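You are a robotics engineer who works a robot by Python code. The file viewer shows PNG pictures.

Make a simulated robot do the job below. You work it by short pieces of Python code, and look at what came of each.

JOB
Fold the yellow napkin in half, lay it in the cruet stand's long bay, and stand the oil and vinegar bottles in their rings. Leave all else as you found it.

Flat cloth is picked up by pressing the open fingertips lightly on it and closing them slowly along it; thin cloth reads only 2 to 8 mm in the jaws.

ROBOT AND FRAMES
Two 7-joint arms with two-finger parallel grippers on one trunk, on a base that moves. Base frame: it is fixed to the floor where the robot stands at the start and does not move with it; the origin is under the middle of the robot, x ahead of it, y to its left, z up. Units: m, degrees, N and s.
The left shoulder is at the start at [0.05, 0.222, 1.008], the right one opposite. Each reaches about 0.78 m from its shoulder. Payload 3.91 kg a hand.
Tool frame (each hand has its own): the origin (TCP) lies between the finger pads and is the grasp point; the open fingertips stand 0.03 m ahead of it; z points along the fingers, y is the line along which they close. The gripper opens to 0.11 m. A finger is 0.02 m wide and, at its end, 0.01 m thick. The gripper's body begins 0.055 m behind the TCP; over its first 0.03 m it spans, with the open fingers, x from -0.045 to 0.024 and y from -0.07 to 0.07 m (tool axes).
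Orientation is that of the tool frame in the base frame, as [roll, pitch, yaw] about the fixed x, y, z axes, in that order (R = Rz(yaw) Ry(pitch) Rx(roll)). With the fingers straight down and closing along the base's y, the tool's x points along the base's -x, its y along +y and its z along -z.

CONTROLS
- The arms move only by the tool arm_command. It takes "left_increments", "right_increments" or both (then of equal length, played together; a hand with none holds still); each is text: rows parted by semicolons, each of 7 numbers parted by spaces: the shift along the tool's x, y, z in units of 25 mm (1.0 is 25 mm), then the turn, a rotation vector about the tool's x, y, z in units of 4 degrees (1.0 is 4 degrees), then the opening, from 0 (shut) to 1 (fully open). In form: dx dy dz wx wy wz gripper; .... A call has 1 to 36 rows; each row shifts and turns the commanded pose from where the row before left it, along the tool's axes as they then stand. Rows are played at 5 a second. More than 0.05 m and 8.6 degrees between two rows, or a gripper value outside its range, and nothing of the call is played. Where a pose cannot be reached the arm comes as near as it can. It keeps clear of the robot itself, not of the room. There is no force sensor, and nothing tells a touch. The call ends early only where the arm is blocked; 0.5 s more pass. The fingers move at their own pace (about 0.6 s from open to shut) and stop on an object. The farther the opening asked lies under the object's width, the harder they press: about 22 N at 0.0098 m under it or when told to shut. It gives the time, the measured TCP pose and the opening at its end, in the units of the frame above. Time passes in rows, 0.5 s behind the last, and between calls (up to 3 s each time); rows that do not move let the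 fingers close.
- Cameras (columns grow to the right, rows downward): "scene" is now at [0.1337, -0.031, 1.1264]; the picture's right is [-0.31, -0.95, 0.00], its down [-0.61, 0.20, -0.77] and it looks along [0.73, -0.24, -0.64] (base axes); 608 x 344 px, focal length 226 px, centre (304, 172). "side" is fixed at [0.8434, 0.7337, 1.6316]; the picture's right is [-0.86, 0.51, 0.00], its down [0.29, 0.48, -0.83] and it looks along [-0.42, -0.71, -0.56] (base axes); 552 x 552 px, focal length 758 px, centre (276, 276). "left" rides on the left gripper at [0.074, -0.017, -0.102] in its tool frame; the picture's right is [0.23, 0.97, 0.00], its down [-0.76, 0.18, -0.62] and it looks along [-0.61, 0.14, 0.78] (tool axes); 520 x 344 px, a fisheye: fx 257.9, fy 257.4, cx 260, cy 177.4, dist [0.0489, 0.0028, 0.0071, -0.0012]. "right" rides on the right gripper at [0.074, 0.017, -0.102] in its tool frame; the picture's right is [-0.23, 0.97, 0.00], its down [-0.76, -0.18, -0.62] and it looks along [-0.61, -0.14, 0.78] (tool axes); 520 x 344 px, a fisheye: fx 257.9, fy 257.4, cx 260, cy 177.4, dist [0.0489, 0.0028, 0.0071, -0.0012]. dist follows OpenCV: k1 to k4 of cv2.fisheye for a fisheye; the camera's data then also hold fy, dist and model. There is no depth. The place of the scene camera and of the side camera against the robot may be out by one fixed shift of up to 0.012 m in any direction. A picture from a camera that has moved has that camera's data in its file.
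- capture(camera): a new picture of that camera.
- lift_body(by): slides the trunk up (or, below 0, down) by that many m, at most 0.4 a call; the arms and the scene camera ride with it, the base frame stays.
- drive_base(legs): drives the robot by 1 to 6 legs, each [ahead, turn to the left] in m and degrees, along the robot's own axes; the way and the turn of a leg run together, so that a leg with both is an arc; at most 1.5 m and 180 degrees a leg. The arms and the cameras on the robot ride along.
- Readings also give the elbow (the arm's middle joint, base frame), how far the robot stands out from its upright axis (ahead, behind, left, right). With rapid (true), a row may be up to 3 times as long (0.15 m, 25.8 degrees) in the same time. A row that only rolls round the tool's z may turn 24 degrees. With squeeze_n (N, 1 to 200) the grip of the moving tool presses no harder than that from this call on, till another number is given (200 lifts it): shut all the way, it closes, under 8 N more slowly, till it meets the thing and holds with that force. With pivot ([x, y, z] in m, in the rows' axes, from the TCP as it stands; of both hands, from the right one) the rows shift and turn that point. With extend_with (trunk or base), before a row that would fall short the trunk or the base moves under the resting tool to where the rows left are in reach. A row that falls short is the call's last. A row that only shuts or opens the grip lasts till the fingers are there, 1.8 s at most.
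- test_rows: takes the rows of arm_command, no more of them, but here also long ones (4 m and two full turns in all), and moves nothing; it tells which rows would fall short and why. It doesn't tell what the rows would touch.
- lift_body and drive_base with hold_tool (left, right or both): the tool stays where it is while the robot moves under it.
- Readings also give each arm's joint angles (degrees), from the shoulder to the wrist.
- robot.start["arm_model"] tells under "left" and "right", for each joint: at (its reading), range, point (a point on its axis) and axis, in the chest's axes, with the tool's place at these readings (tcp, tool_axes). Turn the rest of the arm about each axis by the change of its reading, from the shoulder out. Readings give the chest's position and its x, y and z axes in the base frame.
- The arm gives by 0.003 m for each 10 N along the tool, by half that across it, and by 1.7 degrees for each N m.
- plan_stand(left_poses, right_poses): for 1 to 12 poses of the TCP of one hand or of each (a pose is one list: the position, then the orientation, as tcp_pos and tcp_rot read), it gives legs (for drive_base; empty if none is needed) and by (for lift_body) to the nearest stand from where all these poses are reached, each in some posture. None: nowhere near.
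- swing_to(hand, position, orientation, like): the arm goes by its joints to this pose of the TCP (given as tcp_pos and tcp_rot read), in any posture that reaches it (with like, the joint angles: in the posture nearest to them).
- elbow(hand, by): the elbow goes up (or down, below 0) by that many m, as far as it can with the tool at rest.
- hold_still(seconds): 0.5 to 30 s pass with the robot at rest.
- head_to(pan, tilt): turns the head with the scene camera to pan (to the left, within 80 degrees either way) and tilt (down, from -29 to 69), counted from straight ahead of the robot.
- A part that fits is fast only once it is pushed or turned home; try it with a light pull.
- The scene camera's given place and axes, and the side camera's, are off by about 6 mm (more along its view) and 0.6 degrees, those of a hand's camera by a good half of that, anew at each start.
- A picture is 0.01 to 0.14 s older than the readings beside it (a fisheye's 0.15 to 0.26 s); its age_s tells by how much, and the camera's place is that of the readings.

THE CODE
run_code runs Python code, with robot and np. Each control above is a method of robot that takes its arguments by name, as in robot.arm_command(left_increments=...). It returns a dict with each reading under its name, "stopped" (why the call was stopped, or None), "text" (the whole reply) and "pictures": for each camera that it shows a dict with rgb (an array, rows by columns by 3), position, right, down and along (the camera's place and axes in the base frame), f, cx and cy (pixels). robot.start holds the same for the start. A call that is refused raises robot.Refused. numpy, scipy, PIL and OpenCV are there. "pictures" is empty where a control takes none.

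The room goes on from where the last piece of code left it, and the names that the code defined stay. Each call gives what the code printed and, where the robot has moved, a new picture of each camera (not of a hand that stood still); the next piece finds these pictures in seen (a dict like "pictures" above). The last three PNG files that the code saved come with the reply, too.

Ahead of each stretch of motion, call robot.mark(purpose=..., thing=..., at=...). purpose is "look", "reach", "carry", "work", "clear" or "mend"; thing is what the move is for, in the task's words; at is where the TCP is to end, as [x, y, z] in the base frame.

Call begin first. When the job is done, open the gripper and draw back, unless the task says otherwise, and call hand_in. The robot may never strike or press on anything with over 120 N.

Request:
begin()

```text
The code runs in /workdir/runs/start0.
time: 0.0
left_tcp_pos: [0.4028, 0.0075, 1.0549]
left_tcp_rot: [-180.0, 0.0, 180.0]
left_opening: 0.1101
left_joint angles: [111.9, 10.4, -73.0, 79.3, -71.0, 113.4, -103.8]
left_elbow: [0.3226, 0.2574, 1.1238]
right_tcp_pos: [0.2624, -0.3063, 1.1019]
right_tcp_rot: [-180.0, 0.0, 180.0]
right_opening: 0.1101
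right_joint angles: [7.8, 124.6, 32.9, 111.0, -40.2, 108.4, -142.1]
right_elbow: [0.0423, -0.462, 1.1836]
trunk travel left (down, up): [-0.25, 0.232]
robot x, y, heading: [0.0038, 0.0006, 0.1]
stands out: [0.448, 0.293, 0.324, 0.536]
chest position: [0.0002, -0.0001, 1.0083]
chest axes: [[1.0, 0.0, 0.0], [0.0, 1.0, 0.0], [0.0, 0.0, 1.0]]
head pan, tilt: [-18.3, 40.0]
at 0 s; pictures: scene, right, left, side
```

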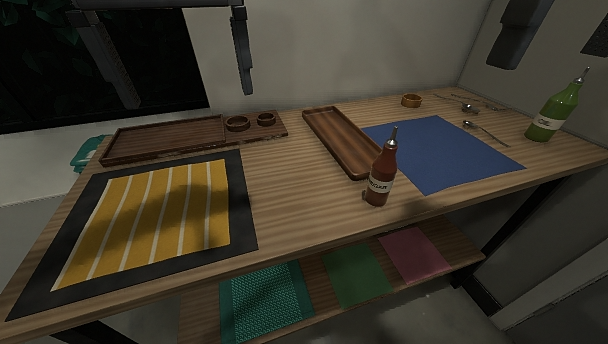

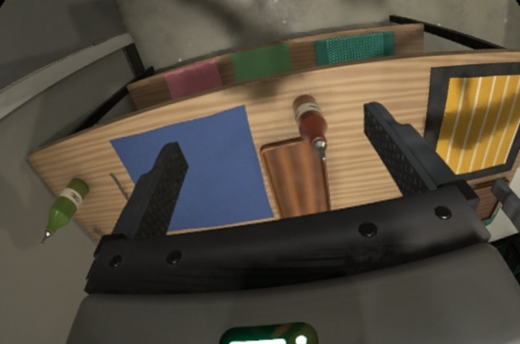

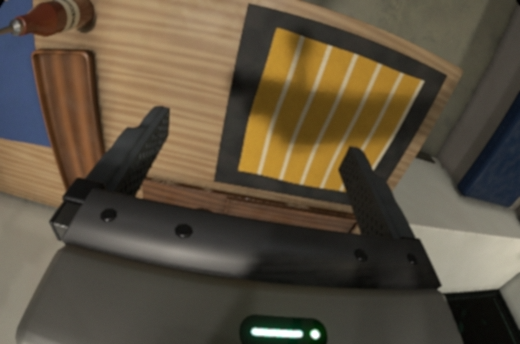

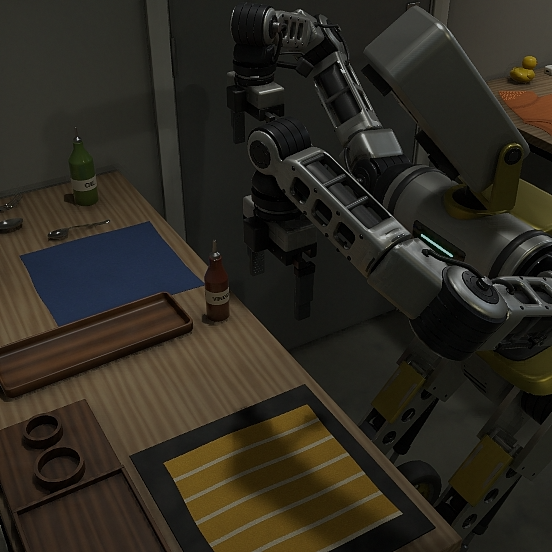

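```python
import numpy as np, cv2
from PIL import Image
print(robot.start.keys())
P0=robot.start['pictures']
for k,p in P0.items():
    print(k,{a:(b if a!='rgb' else b.shape) for a,b in p.items()})
print(robot.start['arm_model'])
def up(p,name,box=None,s=3,gain=1.0):
    im=p['rgb'] if isinstance(p,dict) else p
    if box: im=im[box[1]:box[3],box[0]:box[2]]
    im=cv2.resize(im,None,fx=s,fy=s,interpolation=cv2.INTER_CUBIC)
    if gain!=1: im=(255*(im/255.)**(1/gain)).clip(0,255).astype(np.uint8)
    Image.fromarray(im).save(name)
up(P0['scene'],'a.png',s=3,gain=1.5)
up(P0['side'],'b.png',s=2.5,gain=1.5)
```

```text
dict_keys(['stopped', 'text', 'time', 'left_tcp_pos', 'left_tcp_rot', 'left_opening', 'left_joint angles', 'left_elbow', 'right_tcp_pos', 'right_tcp_rot', 'right_opening', 'right_joint angles', 'right_elbow', 'trunk travel left (down, up)', 'robot x, y, heading', 'stands out', 'chest position', 'chest axes', 'head pan, tilt', 'pictures', 'arm_model'])
scene {'position': array([ 0.1337, -0.031 ,  1.1264]), 'right': array([-0.3143, -0.9493,  0.    ]), 'down': array([-0.6102,  0.202 , -0.7661]), 'along': array([ 0.7273, -0.2408, -0.6427]), 'f': 225.6, 'cx': 304.0, 'cy': 172.0, 'age_s': 0.02, 'rgb': (344, 608, 3)}
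right {'position': array([ 0.1889, -0.2896,  1.2053]), 'right': array([ 2.264e-01,  9.741e-01, -3.000e-04]), 'down': array([ 0.7617, -0.1768,  0.6233]), 'along': array([ 0.6072, -0.1414, -0.782 ]), 'f': 257.9, 'cx': 260.0, 'cy': 177.4, 'fy': 257.4, 'dist': array([ 0.0489,  0.0028,  0.0071, -0.0012]), 'model': 'fisheye', 'age_s': 0.223, 'rgb': (344, 520, 3)}
left {'position': array([ 0.3285, -0.0111,  1.1567]), 'right': array([-0.2269,  0.9739, -0.0012]), 'down': array([0.7609, 0.1781, 0.624 ]), 'along': array([ 0.6079,  0.1406, -0.7814]), 'f': 257.9, 'cx': 260.0, 'cy': 177.4, 'fy': 257.4, 'dist': array([ 0.0489,  0.0028,  0.0071, -0.0012]), 'model': 'fisheye', 'age_s': 0.2, 'rgb': (344, 520, 3)}
side {'position': array([0.8434, 0.7337, 1.6316]), 'right': array([-0.8613,  0.5081,  0.    ]), 'down': array([ 0.2859,  0.4846, -0.8267]), 'along': array([-0.4201, -0.712 , -0.5626]), 'f': 758.3, 'cx': 276.0, 'cy': 276.0, 'age_s': 0.098, 'rgb': (552, 552, 3)}
{'left': {'at': [111.95, 10.36, -73.01, 79.27, -70.98, 113.44, -103.82], 'range': [[-66.0, 170.0], [-23.0, 147.0], [-147.0, 147.0], [2.0, 144.0], [-164.0, 164.0], [-115.0, 115.0], [-172.0, 172.0]], 'point': [[0.05, 0.1578, 0.0], [0.05, 0.2222, 0.0], [0.1315, 0.2383, 0.0328], [0.3225, 0.257, 0.1161], [0.3605, 0.1819, 0.1588], [0.4034, 0.0075, 0.2367], [0.4034, 0.0074, 0.1817]], 'axis': [[0.0, -1.0, 0.0], [-0.3738, 0.0, 0.9275], [-0.9124, -0.1799, -0.3677], [0.4062, -0.2875, -0.8674], [-0.2194, 0.8908, -0.398], [0.971, 0.2391, -0.0001], [0.0001, 0.0002, 1.0]], 'slides': [False, False, False, False, False, False, False], 'tcp': [0.4034, 0.0074, 0.0467], 'tool_axes': [[-1.0, -0.0001, 0.0001], [-0.0001, 1.0, -0.0002], [-0.0001, -0.0002, -1.0]]}, 'right': {'at': [7.76, 124.6, 32.86, 111.04, -40.15, 108.42, -142.09], 'range': [[-66.0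, 170.0], [-23.0, 147.0], [-147.0, 147.0], [2.0, 144.0], [-164.0, 164.0], [-115.0, 115.0], [-172.0, 172.0]], 'point': [[0.05, -0.1578, 0.0], [0.05, -0.2222, 0.0], [0.0432, -0.2957, 0.0502], [0.0426, -0.461, 0.1786], [0.1157, -0.4204, 0.2223], [0.2622, -0.3063, 0.2843], [0.2622, -0.3062, 0.2293]], 'axis': [[0.0, -1.0, 0.0], [-0.9909, 0.0, -0.1349], [-0.0766, -0.8231, 0.5627], [-0.6309, 0.477, 0.6119], [0.7481, 0.5831, 0.3168], [-0.6149, 0.7886, 0.0003], [0.0005, 0.0008, -1.0]], 'slides': [False, False, False, False, False, False, False], 'tcp': [0.2623, -0.3061, 0.0943], 'tool_axes': [[-1.0, -0.0005, -0.0005], [-0.0005, 1.0, 0.0008], [0.0005, 0.0008, -1.0]]}}
at 0 s; pictures: a.png, b.png
```

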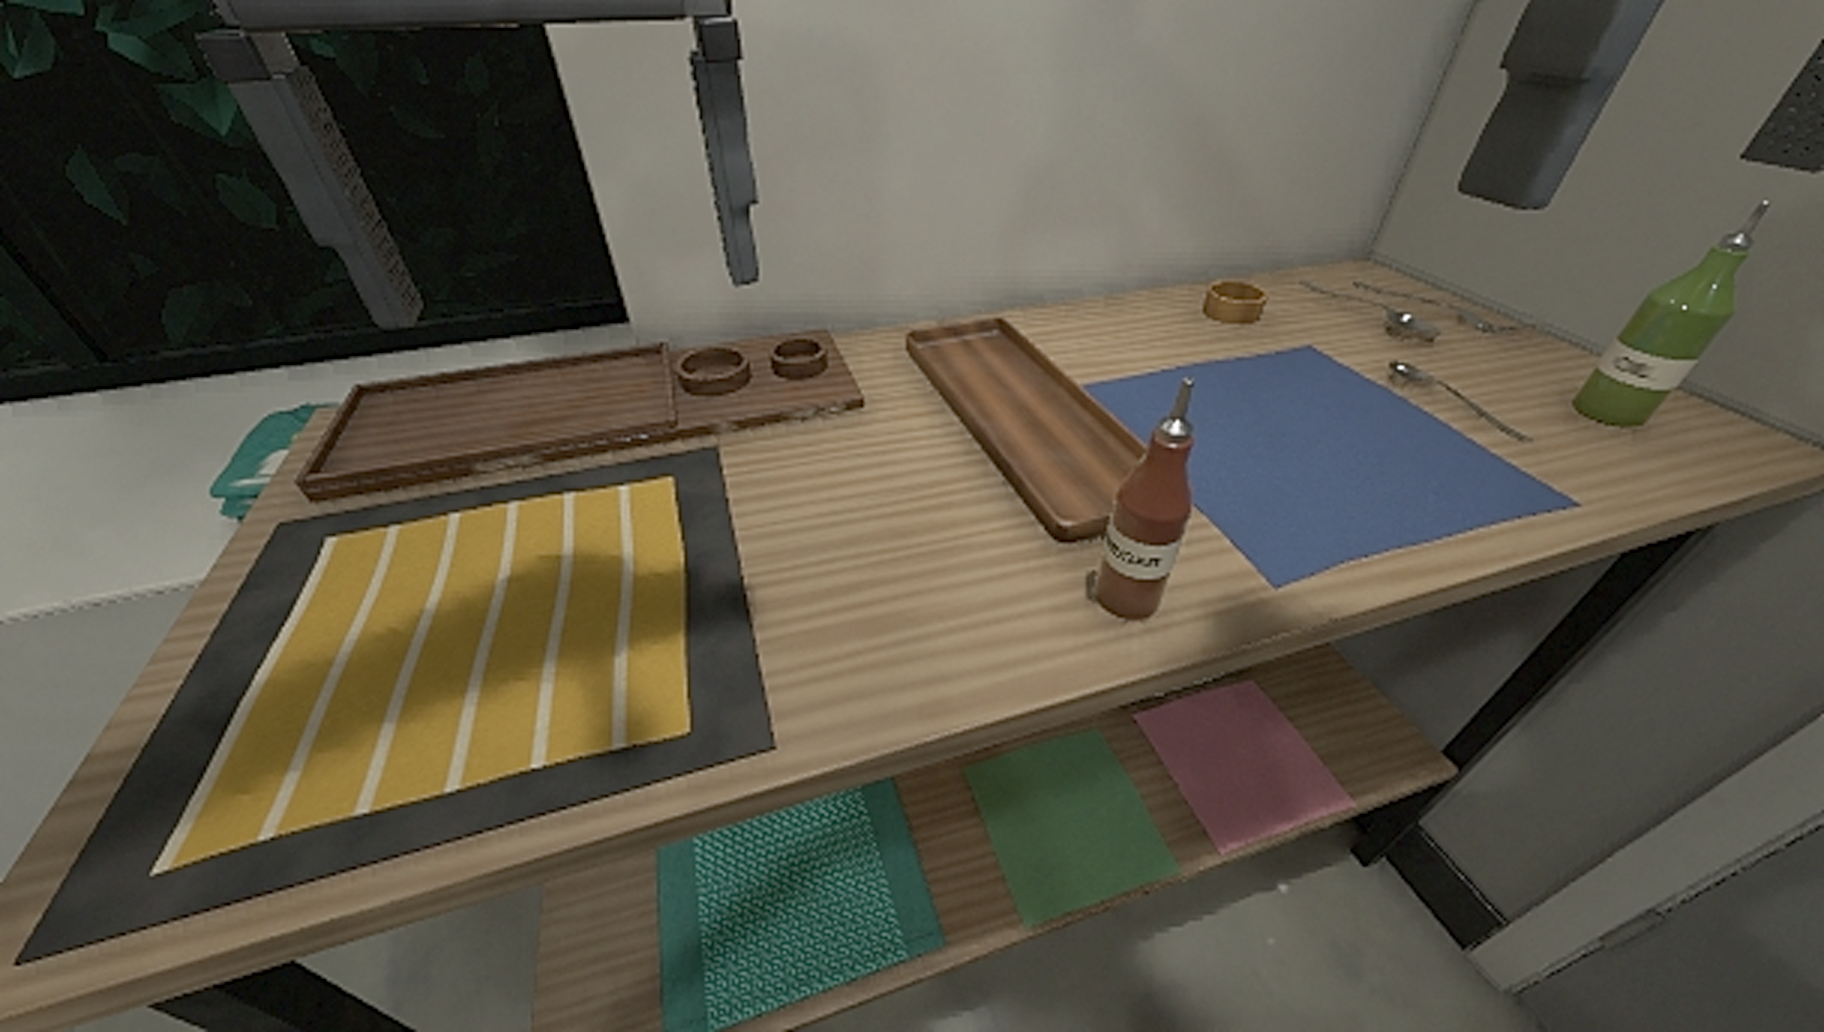

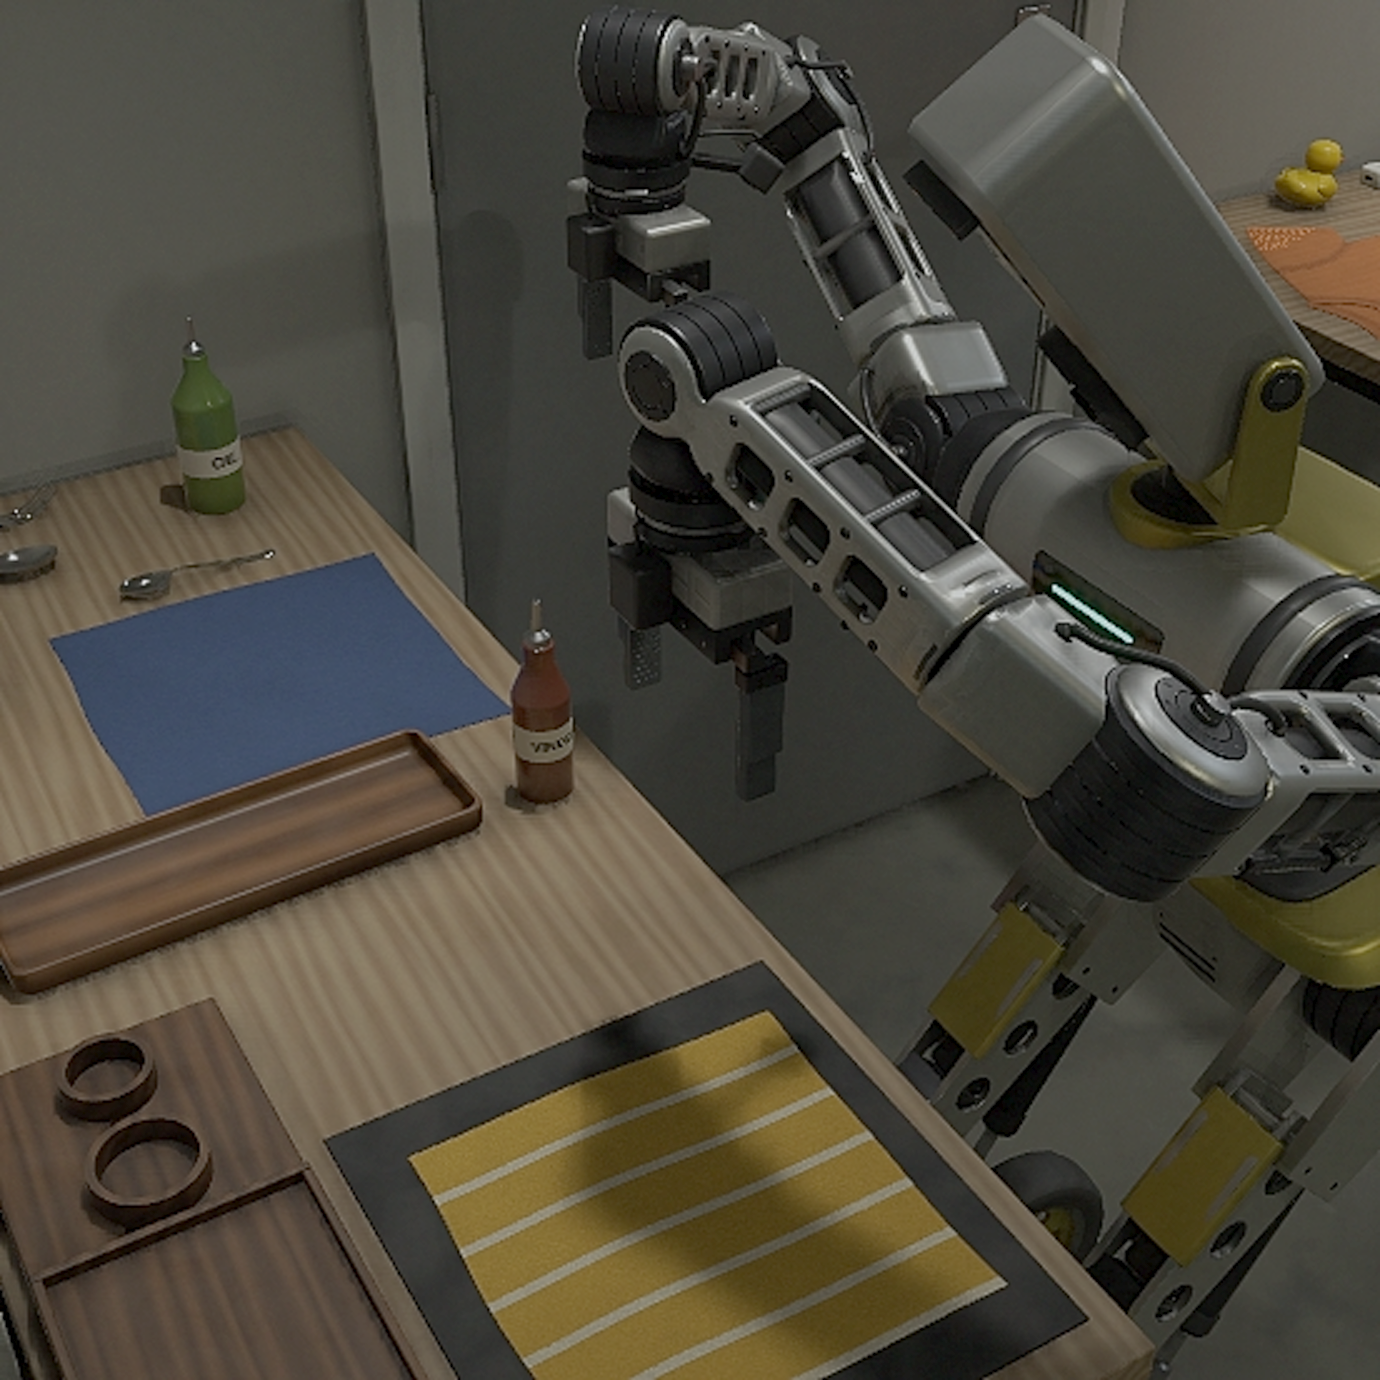

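```python
up(P0['left'],'a.png',s=3,gain=1.3)
up(P0['right'],'b.png',s=3,gain=1.3)
def ray(p,u,v):
    if p.get('model')=='fisheye':
        K=np.array([[p['f'],0,p['cx']],[0,p['fy'],p['cy']],[0,0,1.]])
        xd=(u-p['cx'])/p['f']; yd=(v-p['cy'])/p['fy']
        td=np.hypot(xd,yd); th=td; k=p['dist']
        for _ in range(30):
            f=th*(1+k[0]*th**2+k[1]*th**4+k[2]*th**6+k[3]*th**8)-td
            df=1+3*k[0]*th**2+5*k[1]*th**4+7*k[2]*th**6+9*k[3]*th**8
            th-=f/df
        s=np.sin(th)/max(td,1e-9)
        d=np.array([xd*s,yd*s,np.cos(th)])
    else:
        d=np.array([(u-p['cx'])/p['f'],(v-p['cy'])/p['f'],1.])
    w=d[0]*p['right']+d[1]*p['down']+d[2]*p['along']
    return np.array(p['position'],float),w/np.linalg.norm(w)
def proj(p,X):
    X=np.atleast_2d(X)-p['position']
    x=X@p['right'];y=X@p['down'];z=X@p['along']
    if p.get('model')=='fisheye':
        r=np.hypot(x,y);th=np.arctan2(r,z);k=p['dist']
        td=th*(1+k[0]*th**2+k[1]*th**4+k[2]*th**6+k[3]*th**8)
        s=td/np.maximum(r,1e-9)
        return np.stack([p['cx']+p['f']*x*s,p['cy']+p['fy']*y*s],-1)
    return np.stack([p['cx']+p['f']*x/z,p['cy']+p['f']*y/z],-1)
def onz(p,u,v,z):
    o,d=ray(p,u,v); return o+d*(z-o[2])/d[2]
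def tri(obs):
    A=np.zeros((3,3));b=np.zeros(3)
    for p,u,v in obs:
        o,d=ray(p,u,v);M=np.eye(3)-np.outer(d,d);A+=M;b+=M@o
    X=np.linalg.solve(A,b)
    return X,[np.round(proj(p,X)[0]-[u,v],1) for p,u,v in obs]
np.set_printoptions(precision=4,suppress=True)
sc,sd,L,R=P0['scene'],P0['side'],P0['left'],P0['right']
for n,o in dict(
 matNR=[(sc,775/3,747/3),(sd,763/2.5,961/2.5)],
 matFR=[(sc,718/3,447/3),(sd,324/2.5,1139/2.5)],
 matNL=[(sc,16/3,964/3),(sd,1088/2.5,1321/2.5)],
 napNR=[(sc,691/3,731/3),(sd,769/2.5,1011/2.5)],
 napFR=[(sc,673/3,477/3),(sd,408/2.5,1158/2.5)],
 napNL=[(sc,151/3,875/3),(sd,1007/2.5,1284/2.5)],
 blueNR=[(sc,1580/3,505/3),(sd,373/2.5,553/2.5)],
 blueFR=[(sc,1310/3,346/3),(sd,50/2.5,639/2.5)],
 vintip=[(sc,1188/3,379/3),(sd,536/2.5,600/2.5)],
 oiltip=[(sc,1765/3,201/3),(sd,190/2.5,318/2.5)],
 ring1=[(sc,714/3,362/3),(sd,148/2.5,1162/2.5)],
 ring2=[(sc,798/3,350/3),(sd,106/2.5,1068/2.5)],
 standNR=[(sc,863/3,398/3),(sd,213/2.5,998/2.5)],
).items(): print(n,*tri(o))
```

```text
matNR [ 0.3418 -0.0239  0.8037] [array([ 0.1, -0.1]), array([0.2, 0. ])]
matFR [ 0.6397 -0.0255  0.8023] [array([ 0.2, -0.3]), array([0.5, 0.4])]
matNL [0.3425 0.2938 0.8017] [array([-0.1,  0.1]), array([-0., -0.])]
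napNR [0.3641 0.0175 0.8052] [array([-0.1,  0.1]), array([-0.1, -0.1])]
napFR [0.6044 0.0133 0.8042] [array([ 0.1, -0.1]), array([0.2, 0.2])]
napNL [0.3658 0.2554 0.8047] [array([-0.,  0.]), array([ 0., -0.])]
blueNR [ 0.3537 -0.6394  0.8017] [array([-0., -0.]), array([ 0., -0.])]
blueFR [ 0.6333 -0.6412  0.803 ] [array([-0.,  0.]), array([ 0. , -0.1])]
vintip [ 0.3785 -0.258   0.9619] [array([ 0.4, -0.5]), array([0.2, 0.5])]
oiltip [ 0.4396 -0.7915  0.9835] [array([-0.5,  0.3]), array([ 0.1, -0.4])]
ring1 [ 0.7367 -0.0358  0.8306] [array([-0.3,  0.4]), array([-0.5, -0.7])]
ring2 [ 0.7359 -0.1154  0.8317] [array([-0.,  0.]), array([-0. , -0.1])]
standNR [ 0.6593 -0.1584  0.8142] [array([ 0.1, -0.1]), array([0.2, 0.2])]
at 0 s; pictures: a.png, b.png
```

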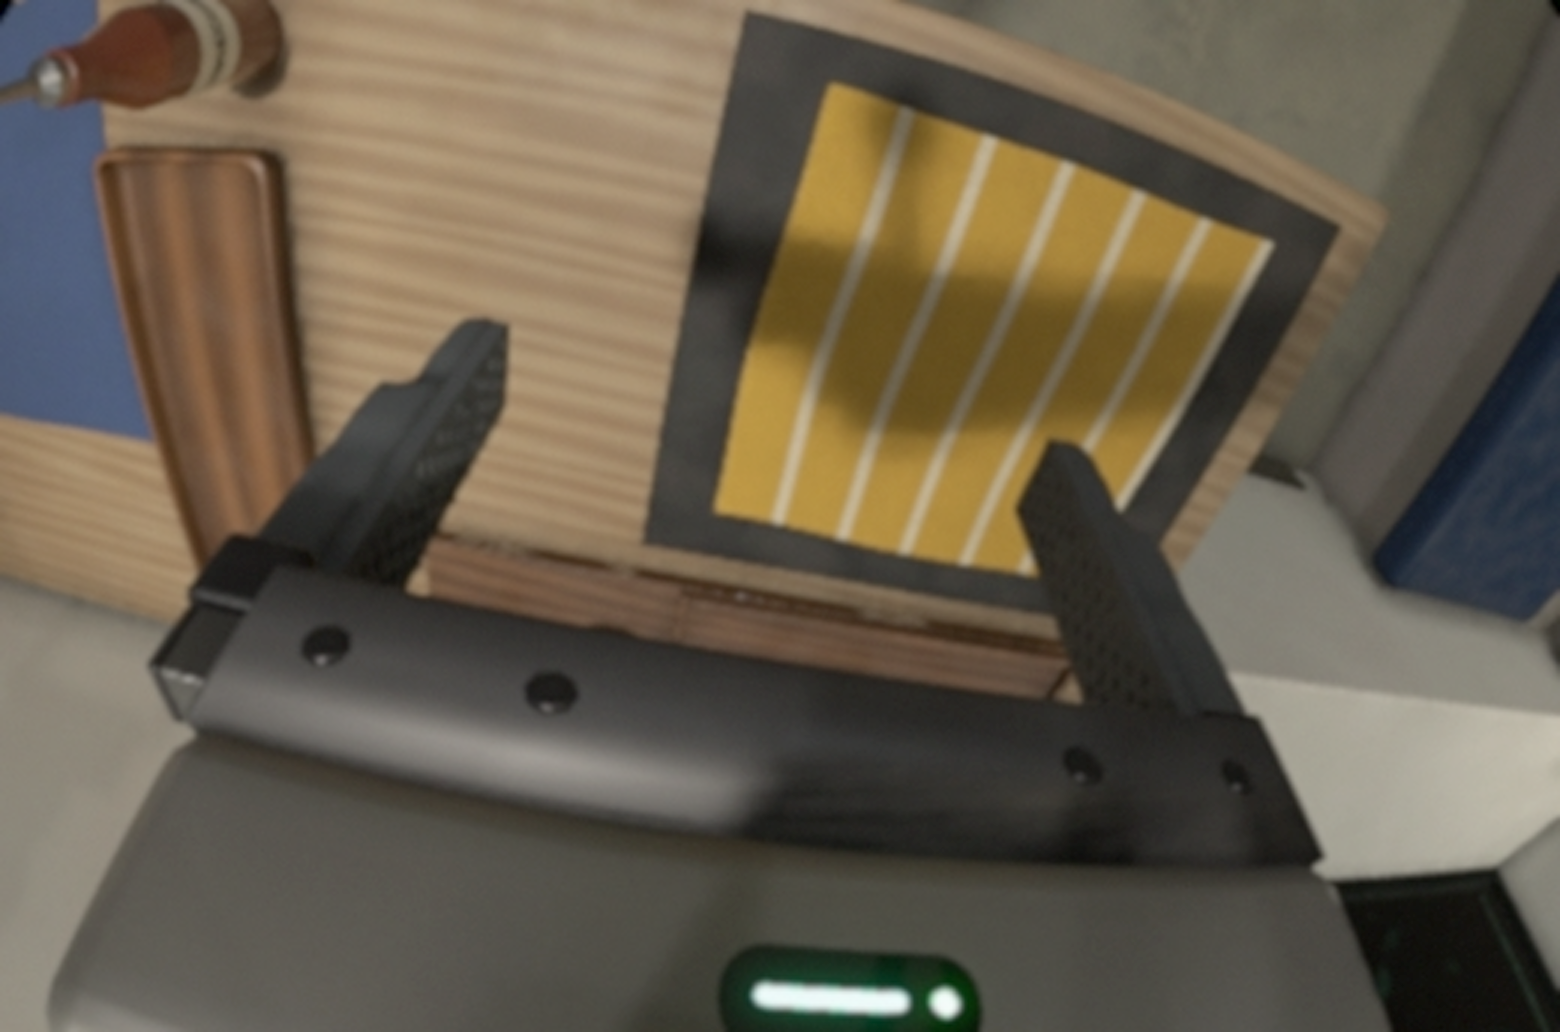

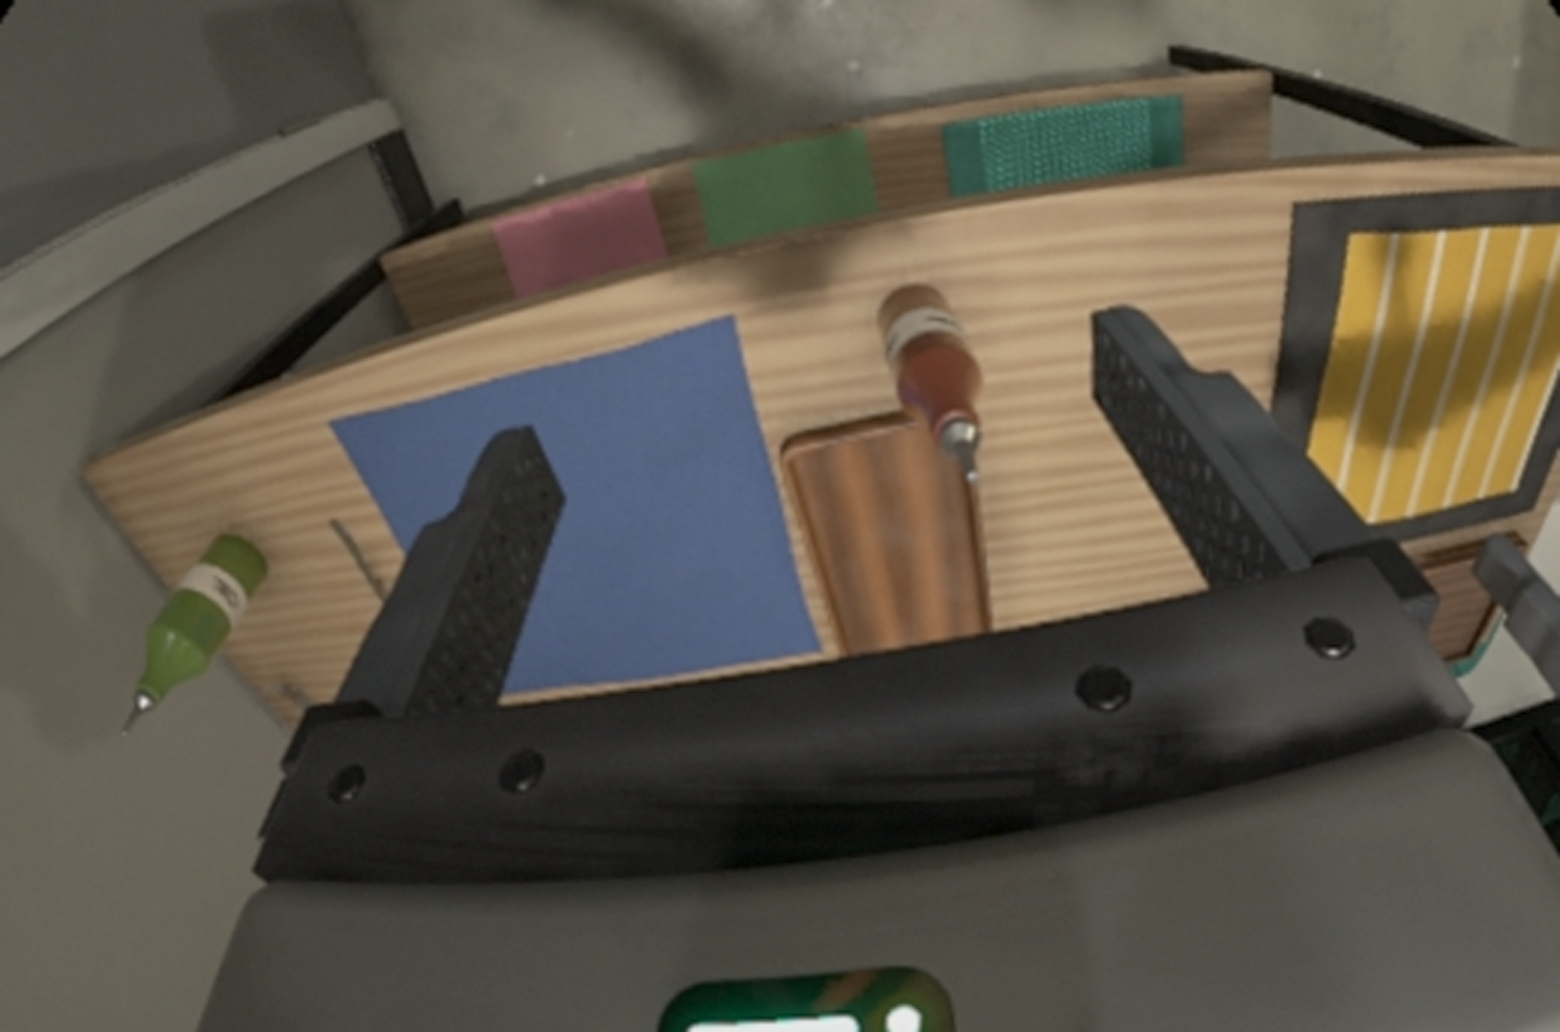

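```python
for n,o in dict(
 matNR=[(L,748/3,11/3),(R,1295/3,204/3)],
 napNR=[(L,830/3,82/3),(R,1349/3,234/3)],
 napFR=[(L,713/3,512/3),(R,1369/3,525/3)],
 matNR4=[(sc,775/3,747/3),(sd,763/2.5,961/2.5),(L,748/3,11/3),(R,1295/3,204/3)],
 napNR4=[(sc,691/3,731/3),(sd,769/2.5,1011/2.5),(L,830/3,82/3),(R,1349/3,234/3)],
 napFR4=[(sc,673/3,477/3),(sd,408/2.5,1158/2.5),(L,713/3,512/3),(R,1369/3,525/3)],
 matFR=[(sc,718/3,447/3),(sd,324/2.5,1139/2.5),(L,644/3,543/3)],
 matNL=[(sc,16/3,964/3),(sd,1088/2.5,1321/2.5),(L,1340/3,227/3)],
 napNL=[(sc,151/3,875/3),(sd,1007/2.5,1284/2.5),(L,1275/3,242/3)],
 blueNR=[(sc,1580/3,505/3),(sd,373/2.5,553/2.5),(R,330/3,423/3)],
 vintip=[(sc,1188/3,379/3),(sd,536/2.5,600/2.5),(R,974/3,483/3)],
 oiltip=[(sc,1765/3,201/3),(sd,190/2.5,318/2.5),(R,124/3,735/3)],
).items(): print(n,*tri(o))
up(sc,'a.png',box=(90,95,300,180),s=8,gain=1.6)
up(sd,'b.png',box=(0,380,200,552),s=7,gain=1.8)
up(sd,'c.png',box=(200,180,340,340),s=8,gain=1.8)
```

```text
matNR [ 0.3343 -0.0225  0.8052] [array([ 1. , -1.3]), array([-0.5,  1.1])]
napNR [0.356  0.018  0.8065] [array([ 1.1, -1.3]), array([-0.5,  1.1])]
napFR [0.5166 0.0074 0.8958] [array([ 2.8, -6.4]), array([-0.3,  4.7])]
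matNR4 [ 0.3377 -0.0232  0.8045] [array([-0.,  2.]), array([ 2.6, -1. ]), array([-0.1,  1.2]), array([-1.1,  2.9])]
napNR4 [0.3596 0.0177 0.8056] [array([-0. ,  2.4]), array([ 2.4, -1.2]), array([0.1, 1.3]), array([-1.1,  2.9])]
napFR4 [0.5854 0.0272 0.8235] [array([-7.7, -1.1]), array([15.5, -8. ]), array([9.8, 3.3]), array([-17.3,   6. ])]
matFR [ 0.6377 -0.0257  0.8006] [array([0.5, 0.7]), array([1.9, 0.7]), array([-0.9,  2.1])]
matNL [0.3407 0.293  0.8012] [array([0.1, 1.5]), array([ 0.5, -0.8]), array([-0.4,  1.5])]
napNL [0.3636 0.2548 0.8045] [array([-0.2,  1.6]), array([ 1.1, -0.9]), array([-1. ,  1.8])]
blueNR [ 0.3513 -0.6375  0.8004] [array([0.1, 1.3]), array([1.5, 0.6]), array([-0.5,  3. ])]
vintip [ 0.3761 -0.256   0.9616] [array([0.2, 0.7]), array([2. , 0.8]), array([-1.1,  3.5])]
oiltip [ 0.4381 -0.7951  0.981 ] [array([0.4, 1.6]), array([ 0.4, -0. ]), array([0.4, 2.1])]
at 0 s; pictures: a.png, b.png, c.png
```

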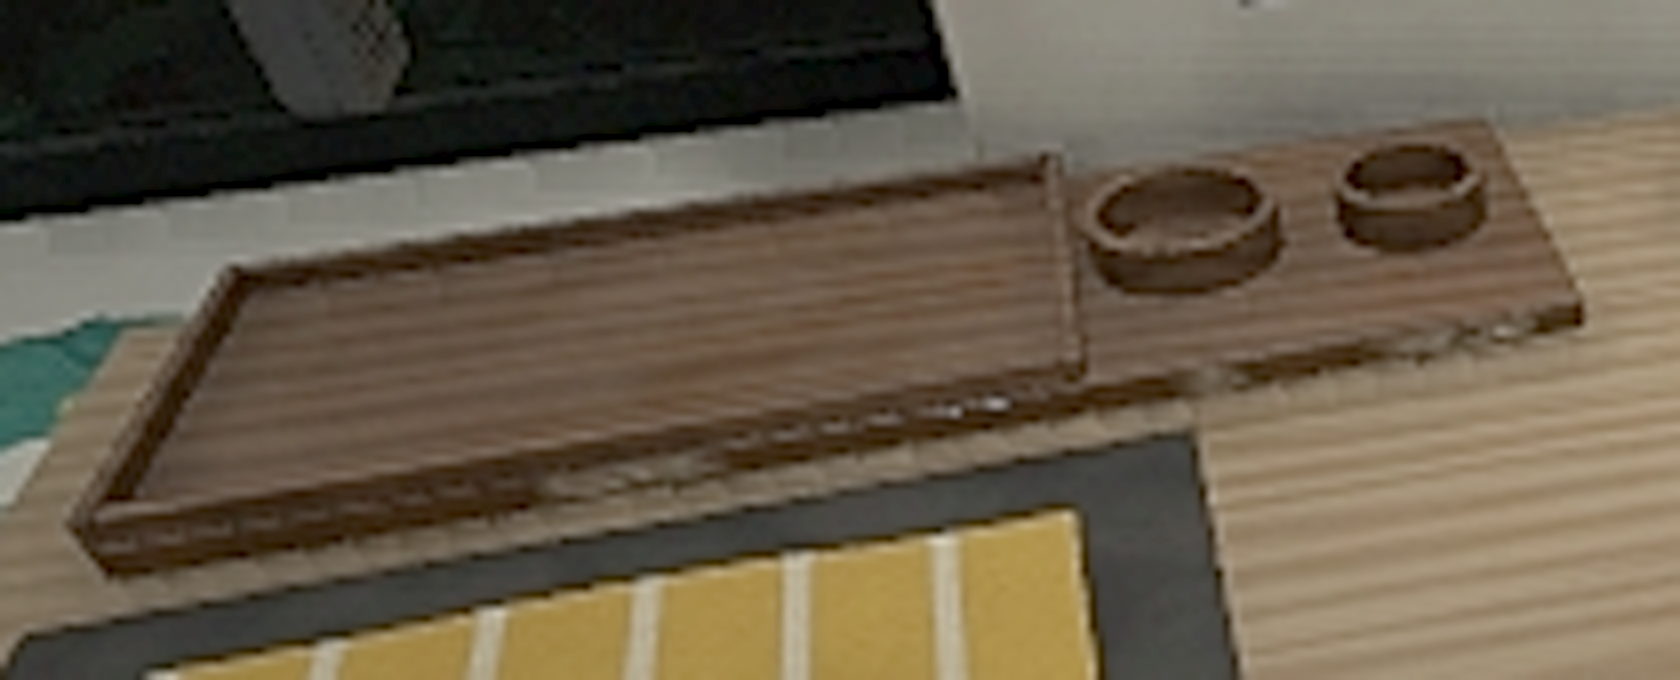

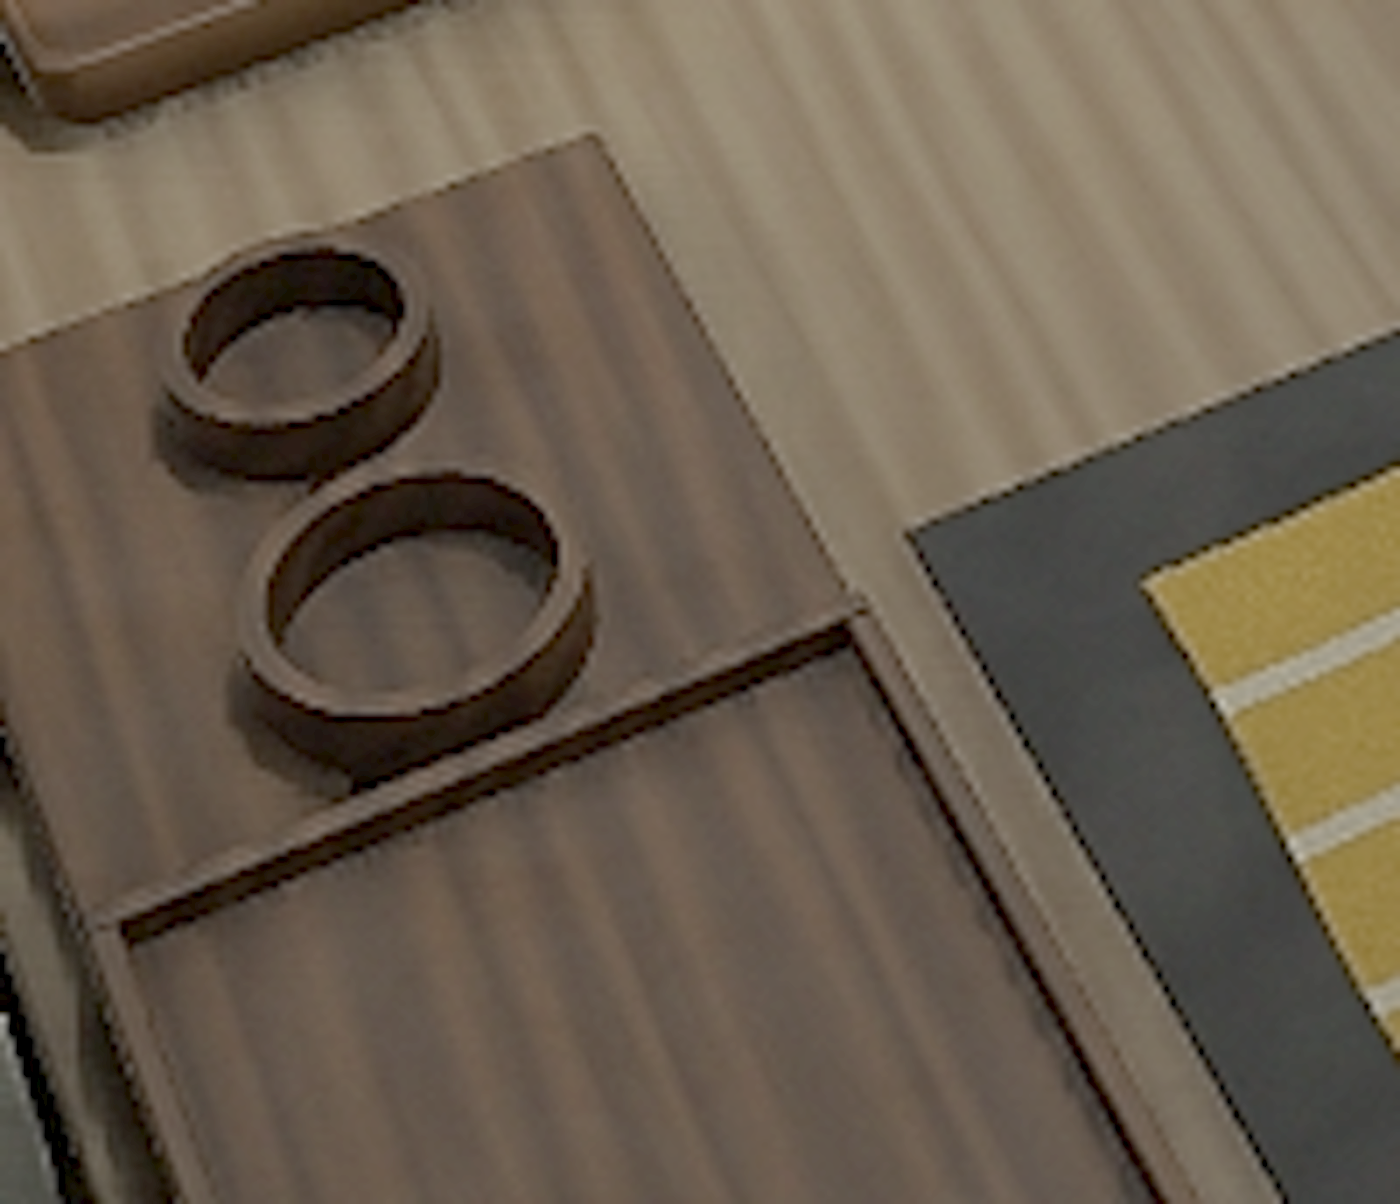

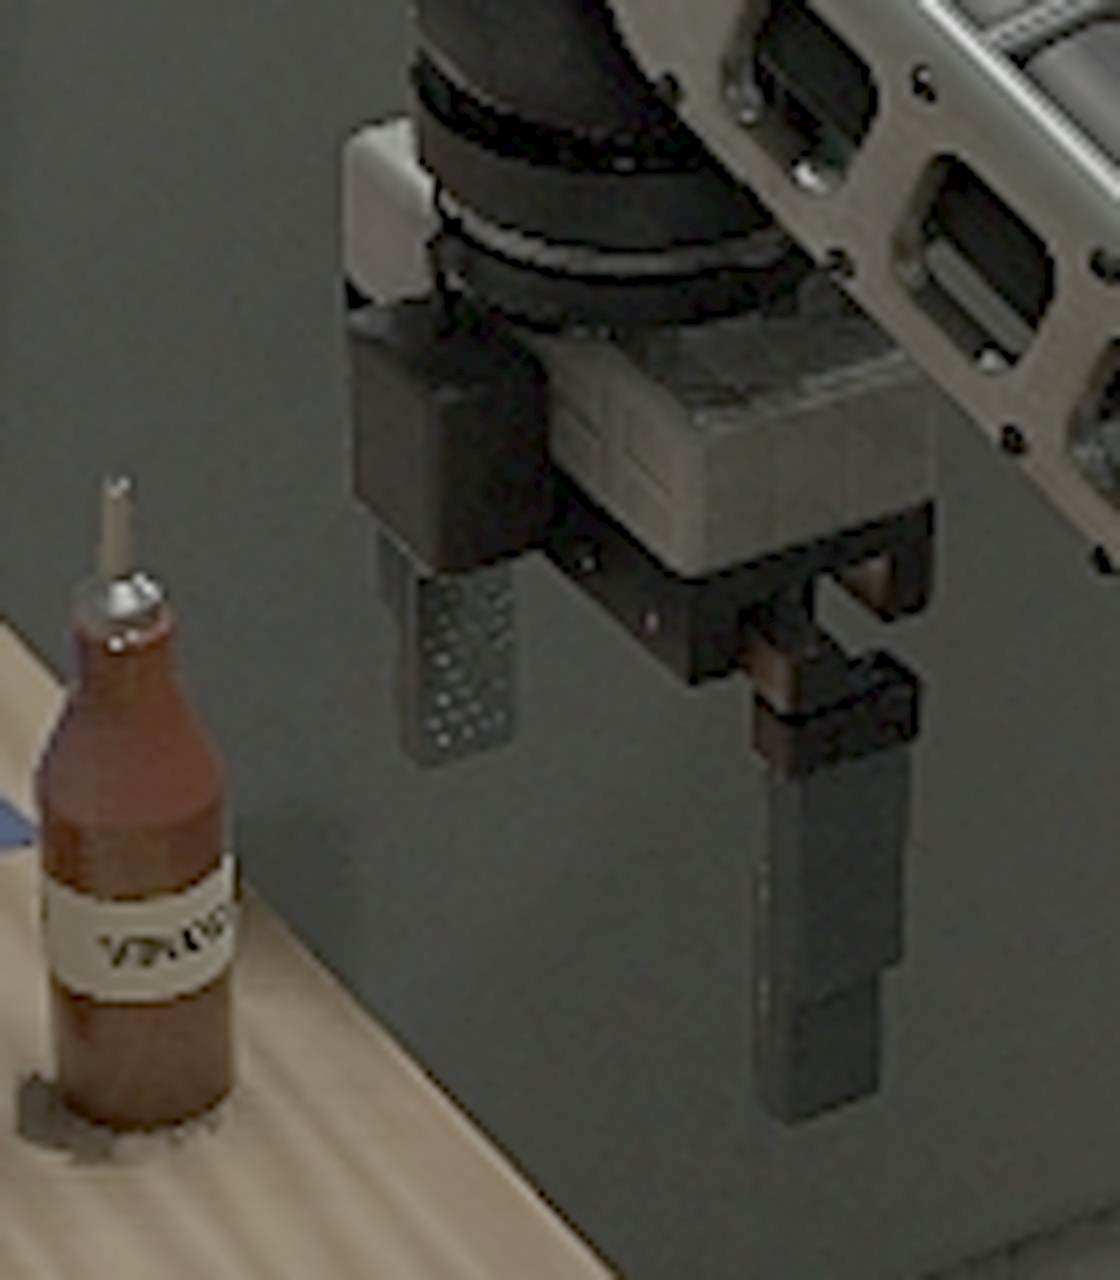

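```python
from scipy.spatial.transform import Rotation as Rot
def Rm(rpy): return Rot.from_euler('xyz',rpy,degrees=True).as_matrix()
def tips(st,h):
    p=np.array(st[h+'_tcp_pos']);Rr=Rm(st[h+'_tcp_rot']);o=st[h+'_opening']/2
    return np.array([p+Rr@np.array([x,s*(o+t),0.03]) for s in(-1,1) for t in (0,0.01) for x in(-0.01,0.01)])
def over(p,name,pts,box=None,s=4,gain=1.5,lines=None,col=(255,0,0)):
    im=p['rgb']
    if box is None: box=(0,0,im.shape[1],im.shape[0])
    im=cv2.resize(im[box[1]:box[3],box[0]:box[2]],None,fx=s,fy=s,interpolation=cv2.INTER_CUBIC)
    im=(255*(im/255.)**(1/gain)).clip(0,255).astype(np.uint8).copy()
    if pts is not None and len(pts):
        for u,v in (proj(p,pts)-box[:2])*s:
            if abs(u)<1e4 and abs(v)<1e4: cv2.circle(im,(int(round(u-.5)),int(round(v-.5))),2,col,-1)
    for l in (lines or []):
        q=((proj(p,l)-box[:2])*s-.5).round().astype(np.int32)
        cv2.polylines(im,[q],False,(0,255,255),1)
    if name: Image.fromarray(im).save(name)
    return im
st=robot.start
T=np.vstack([tips(st,'left'),tips(st,'right')])
over(sd,'a.png',T,box=(215,100,335,330),s=6,gain=2)
over(sc,'b.png',T,box=(60,0,608,125),s=3.5,gain=2)
im1=over(L,None,T[:8],box=(100,80,420,200),s=5,gain=2)
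im2=over(R,None,T[8:],box=(100,80,420,200),s=5,gain=2)
Image.fromarray(np.vstack([im1,im2])).save('c.png')
```

```text
at 0 s; pictures: a.png, b.png, c.png
```

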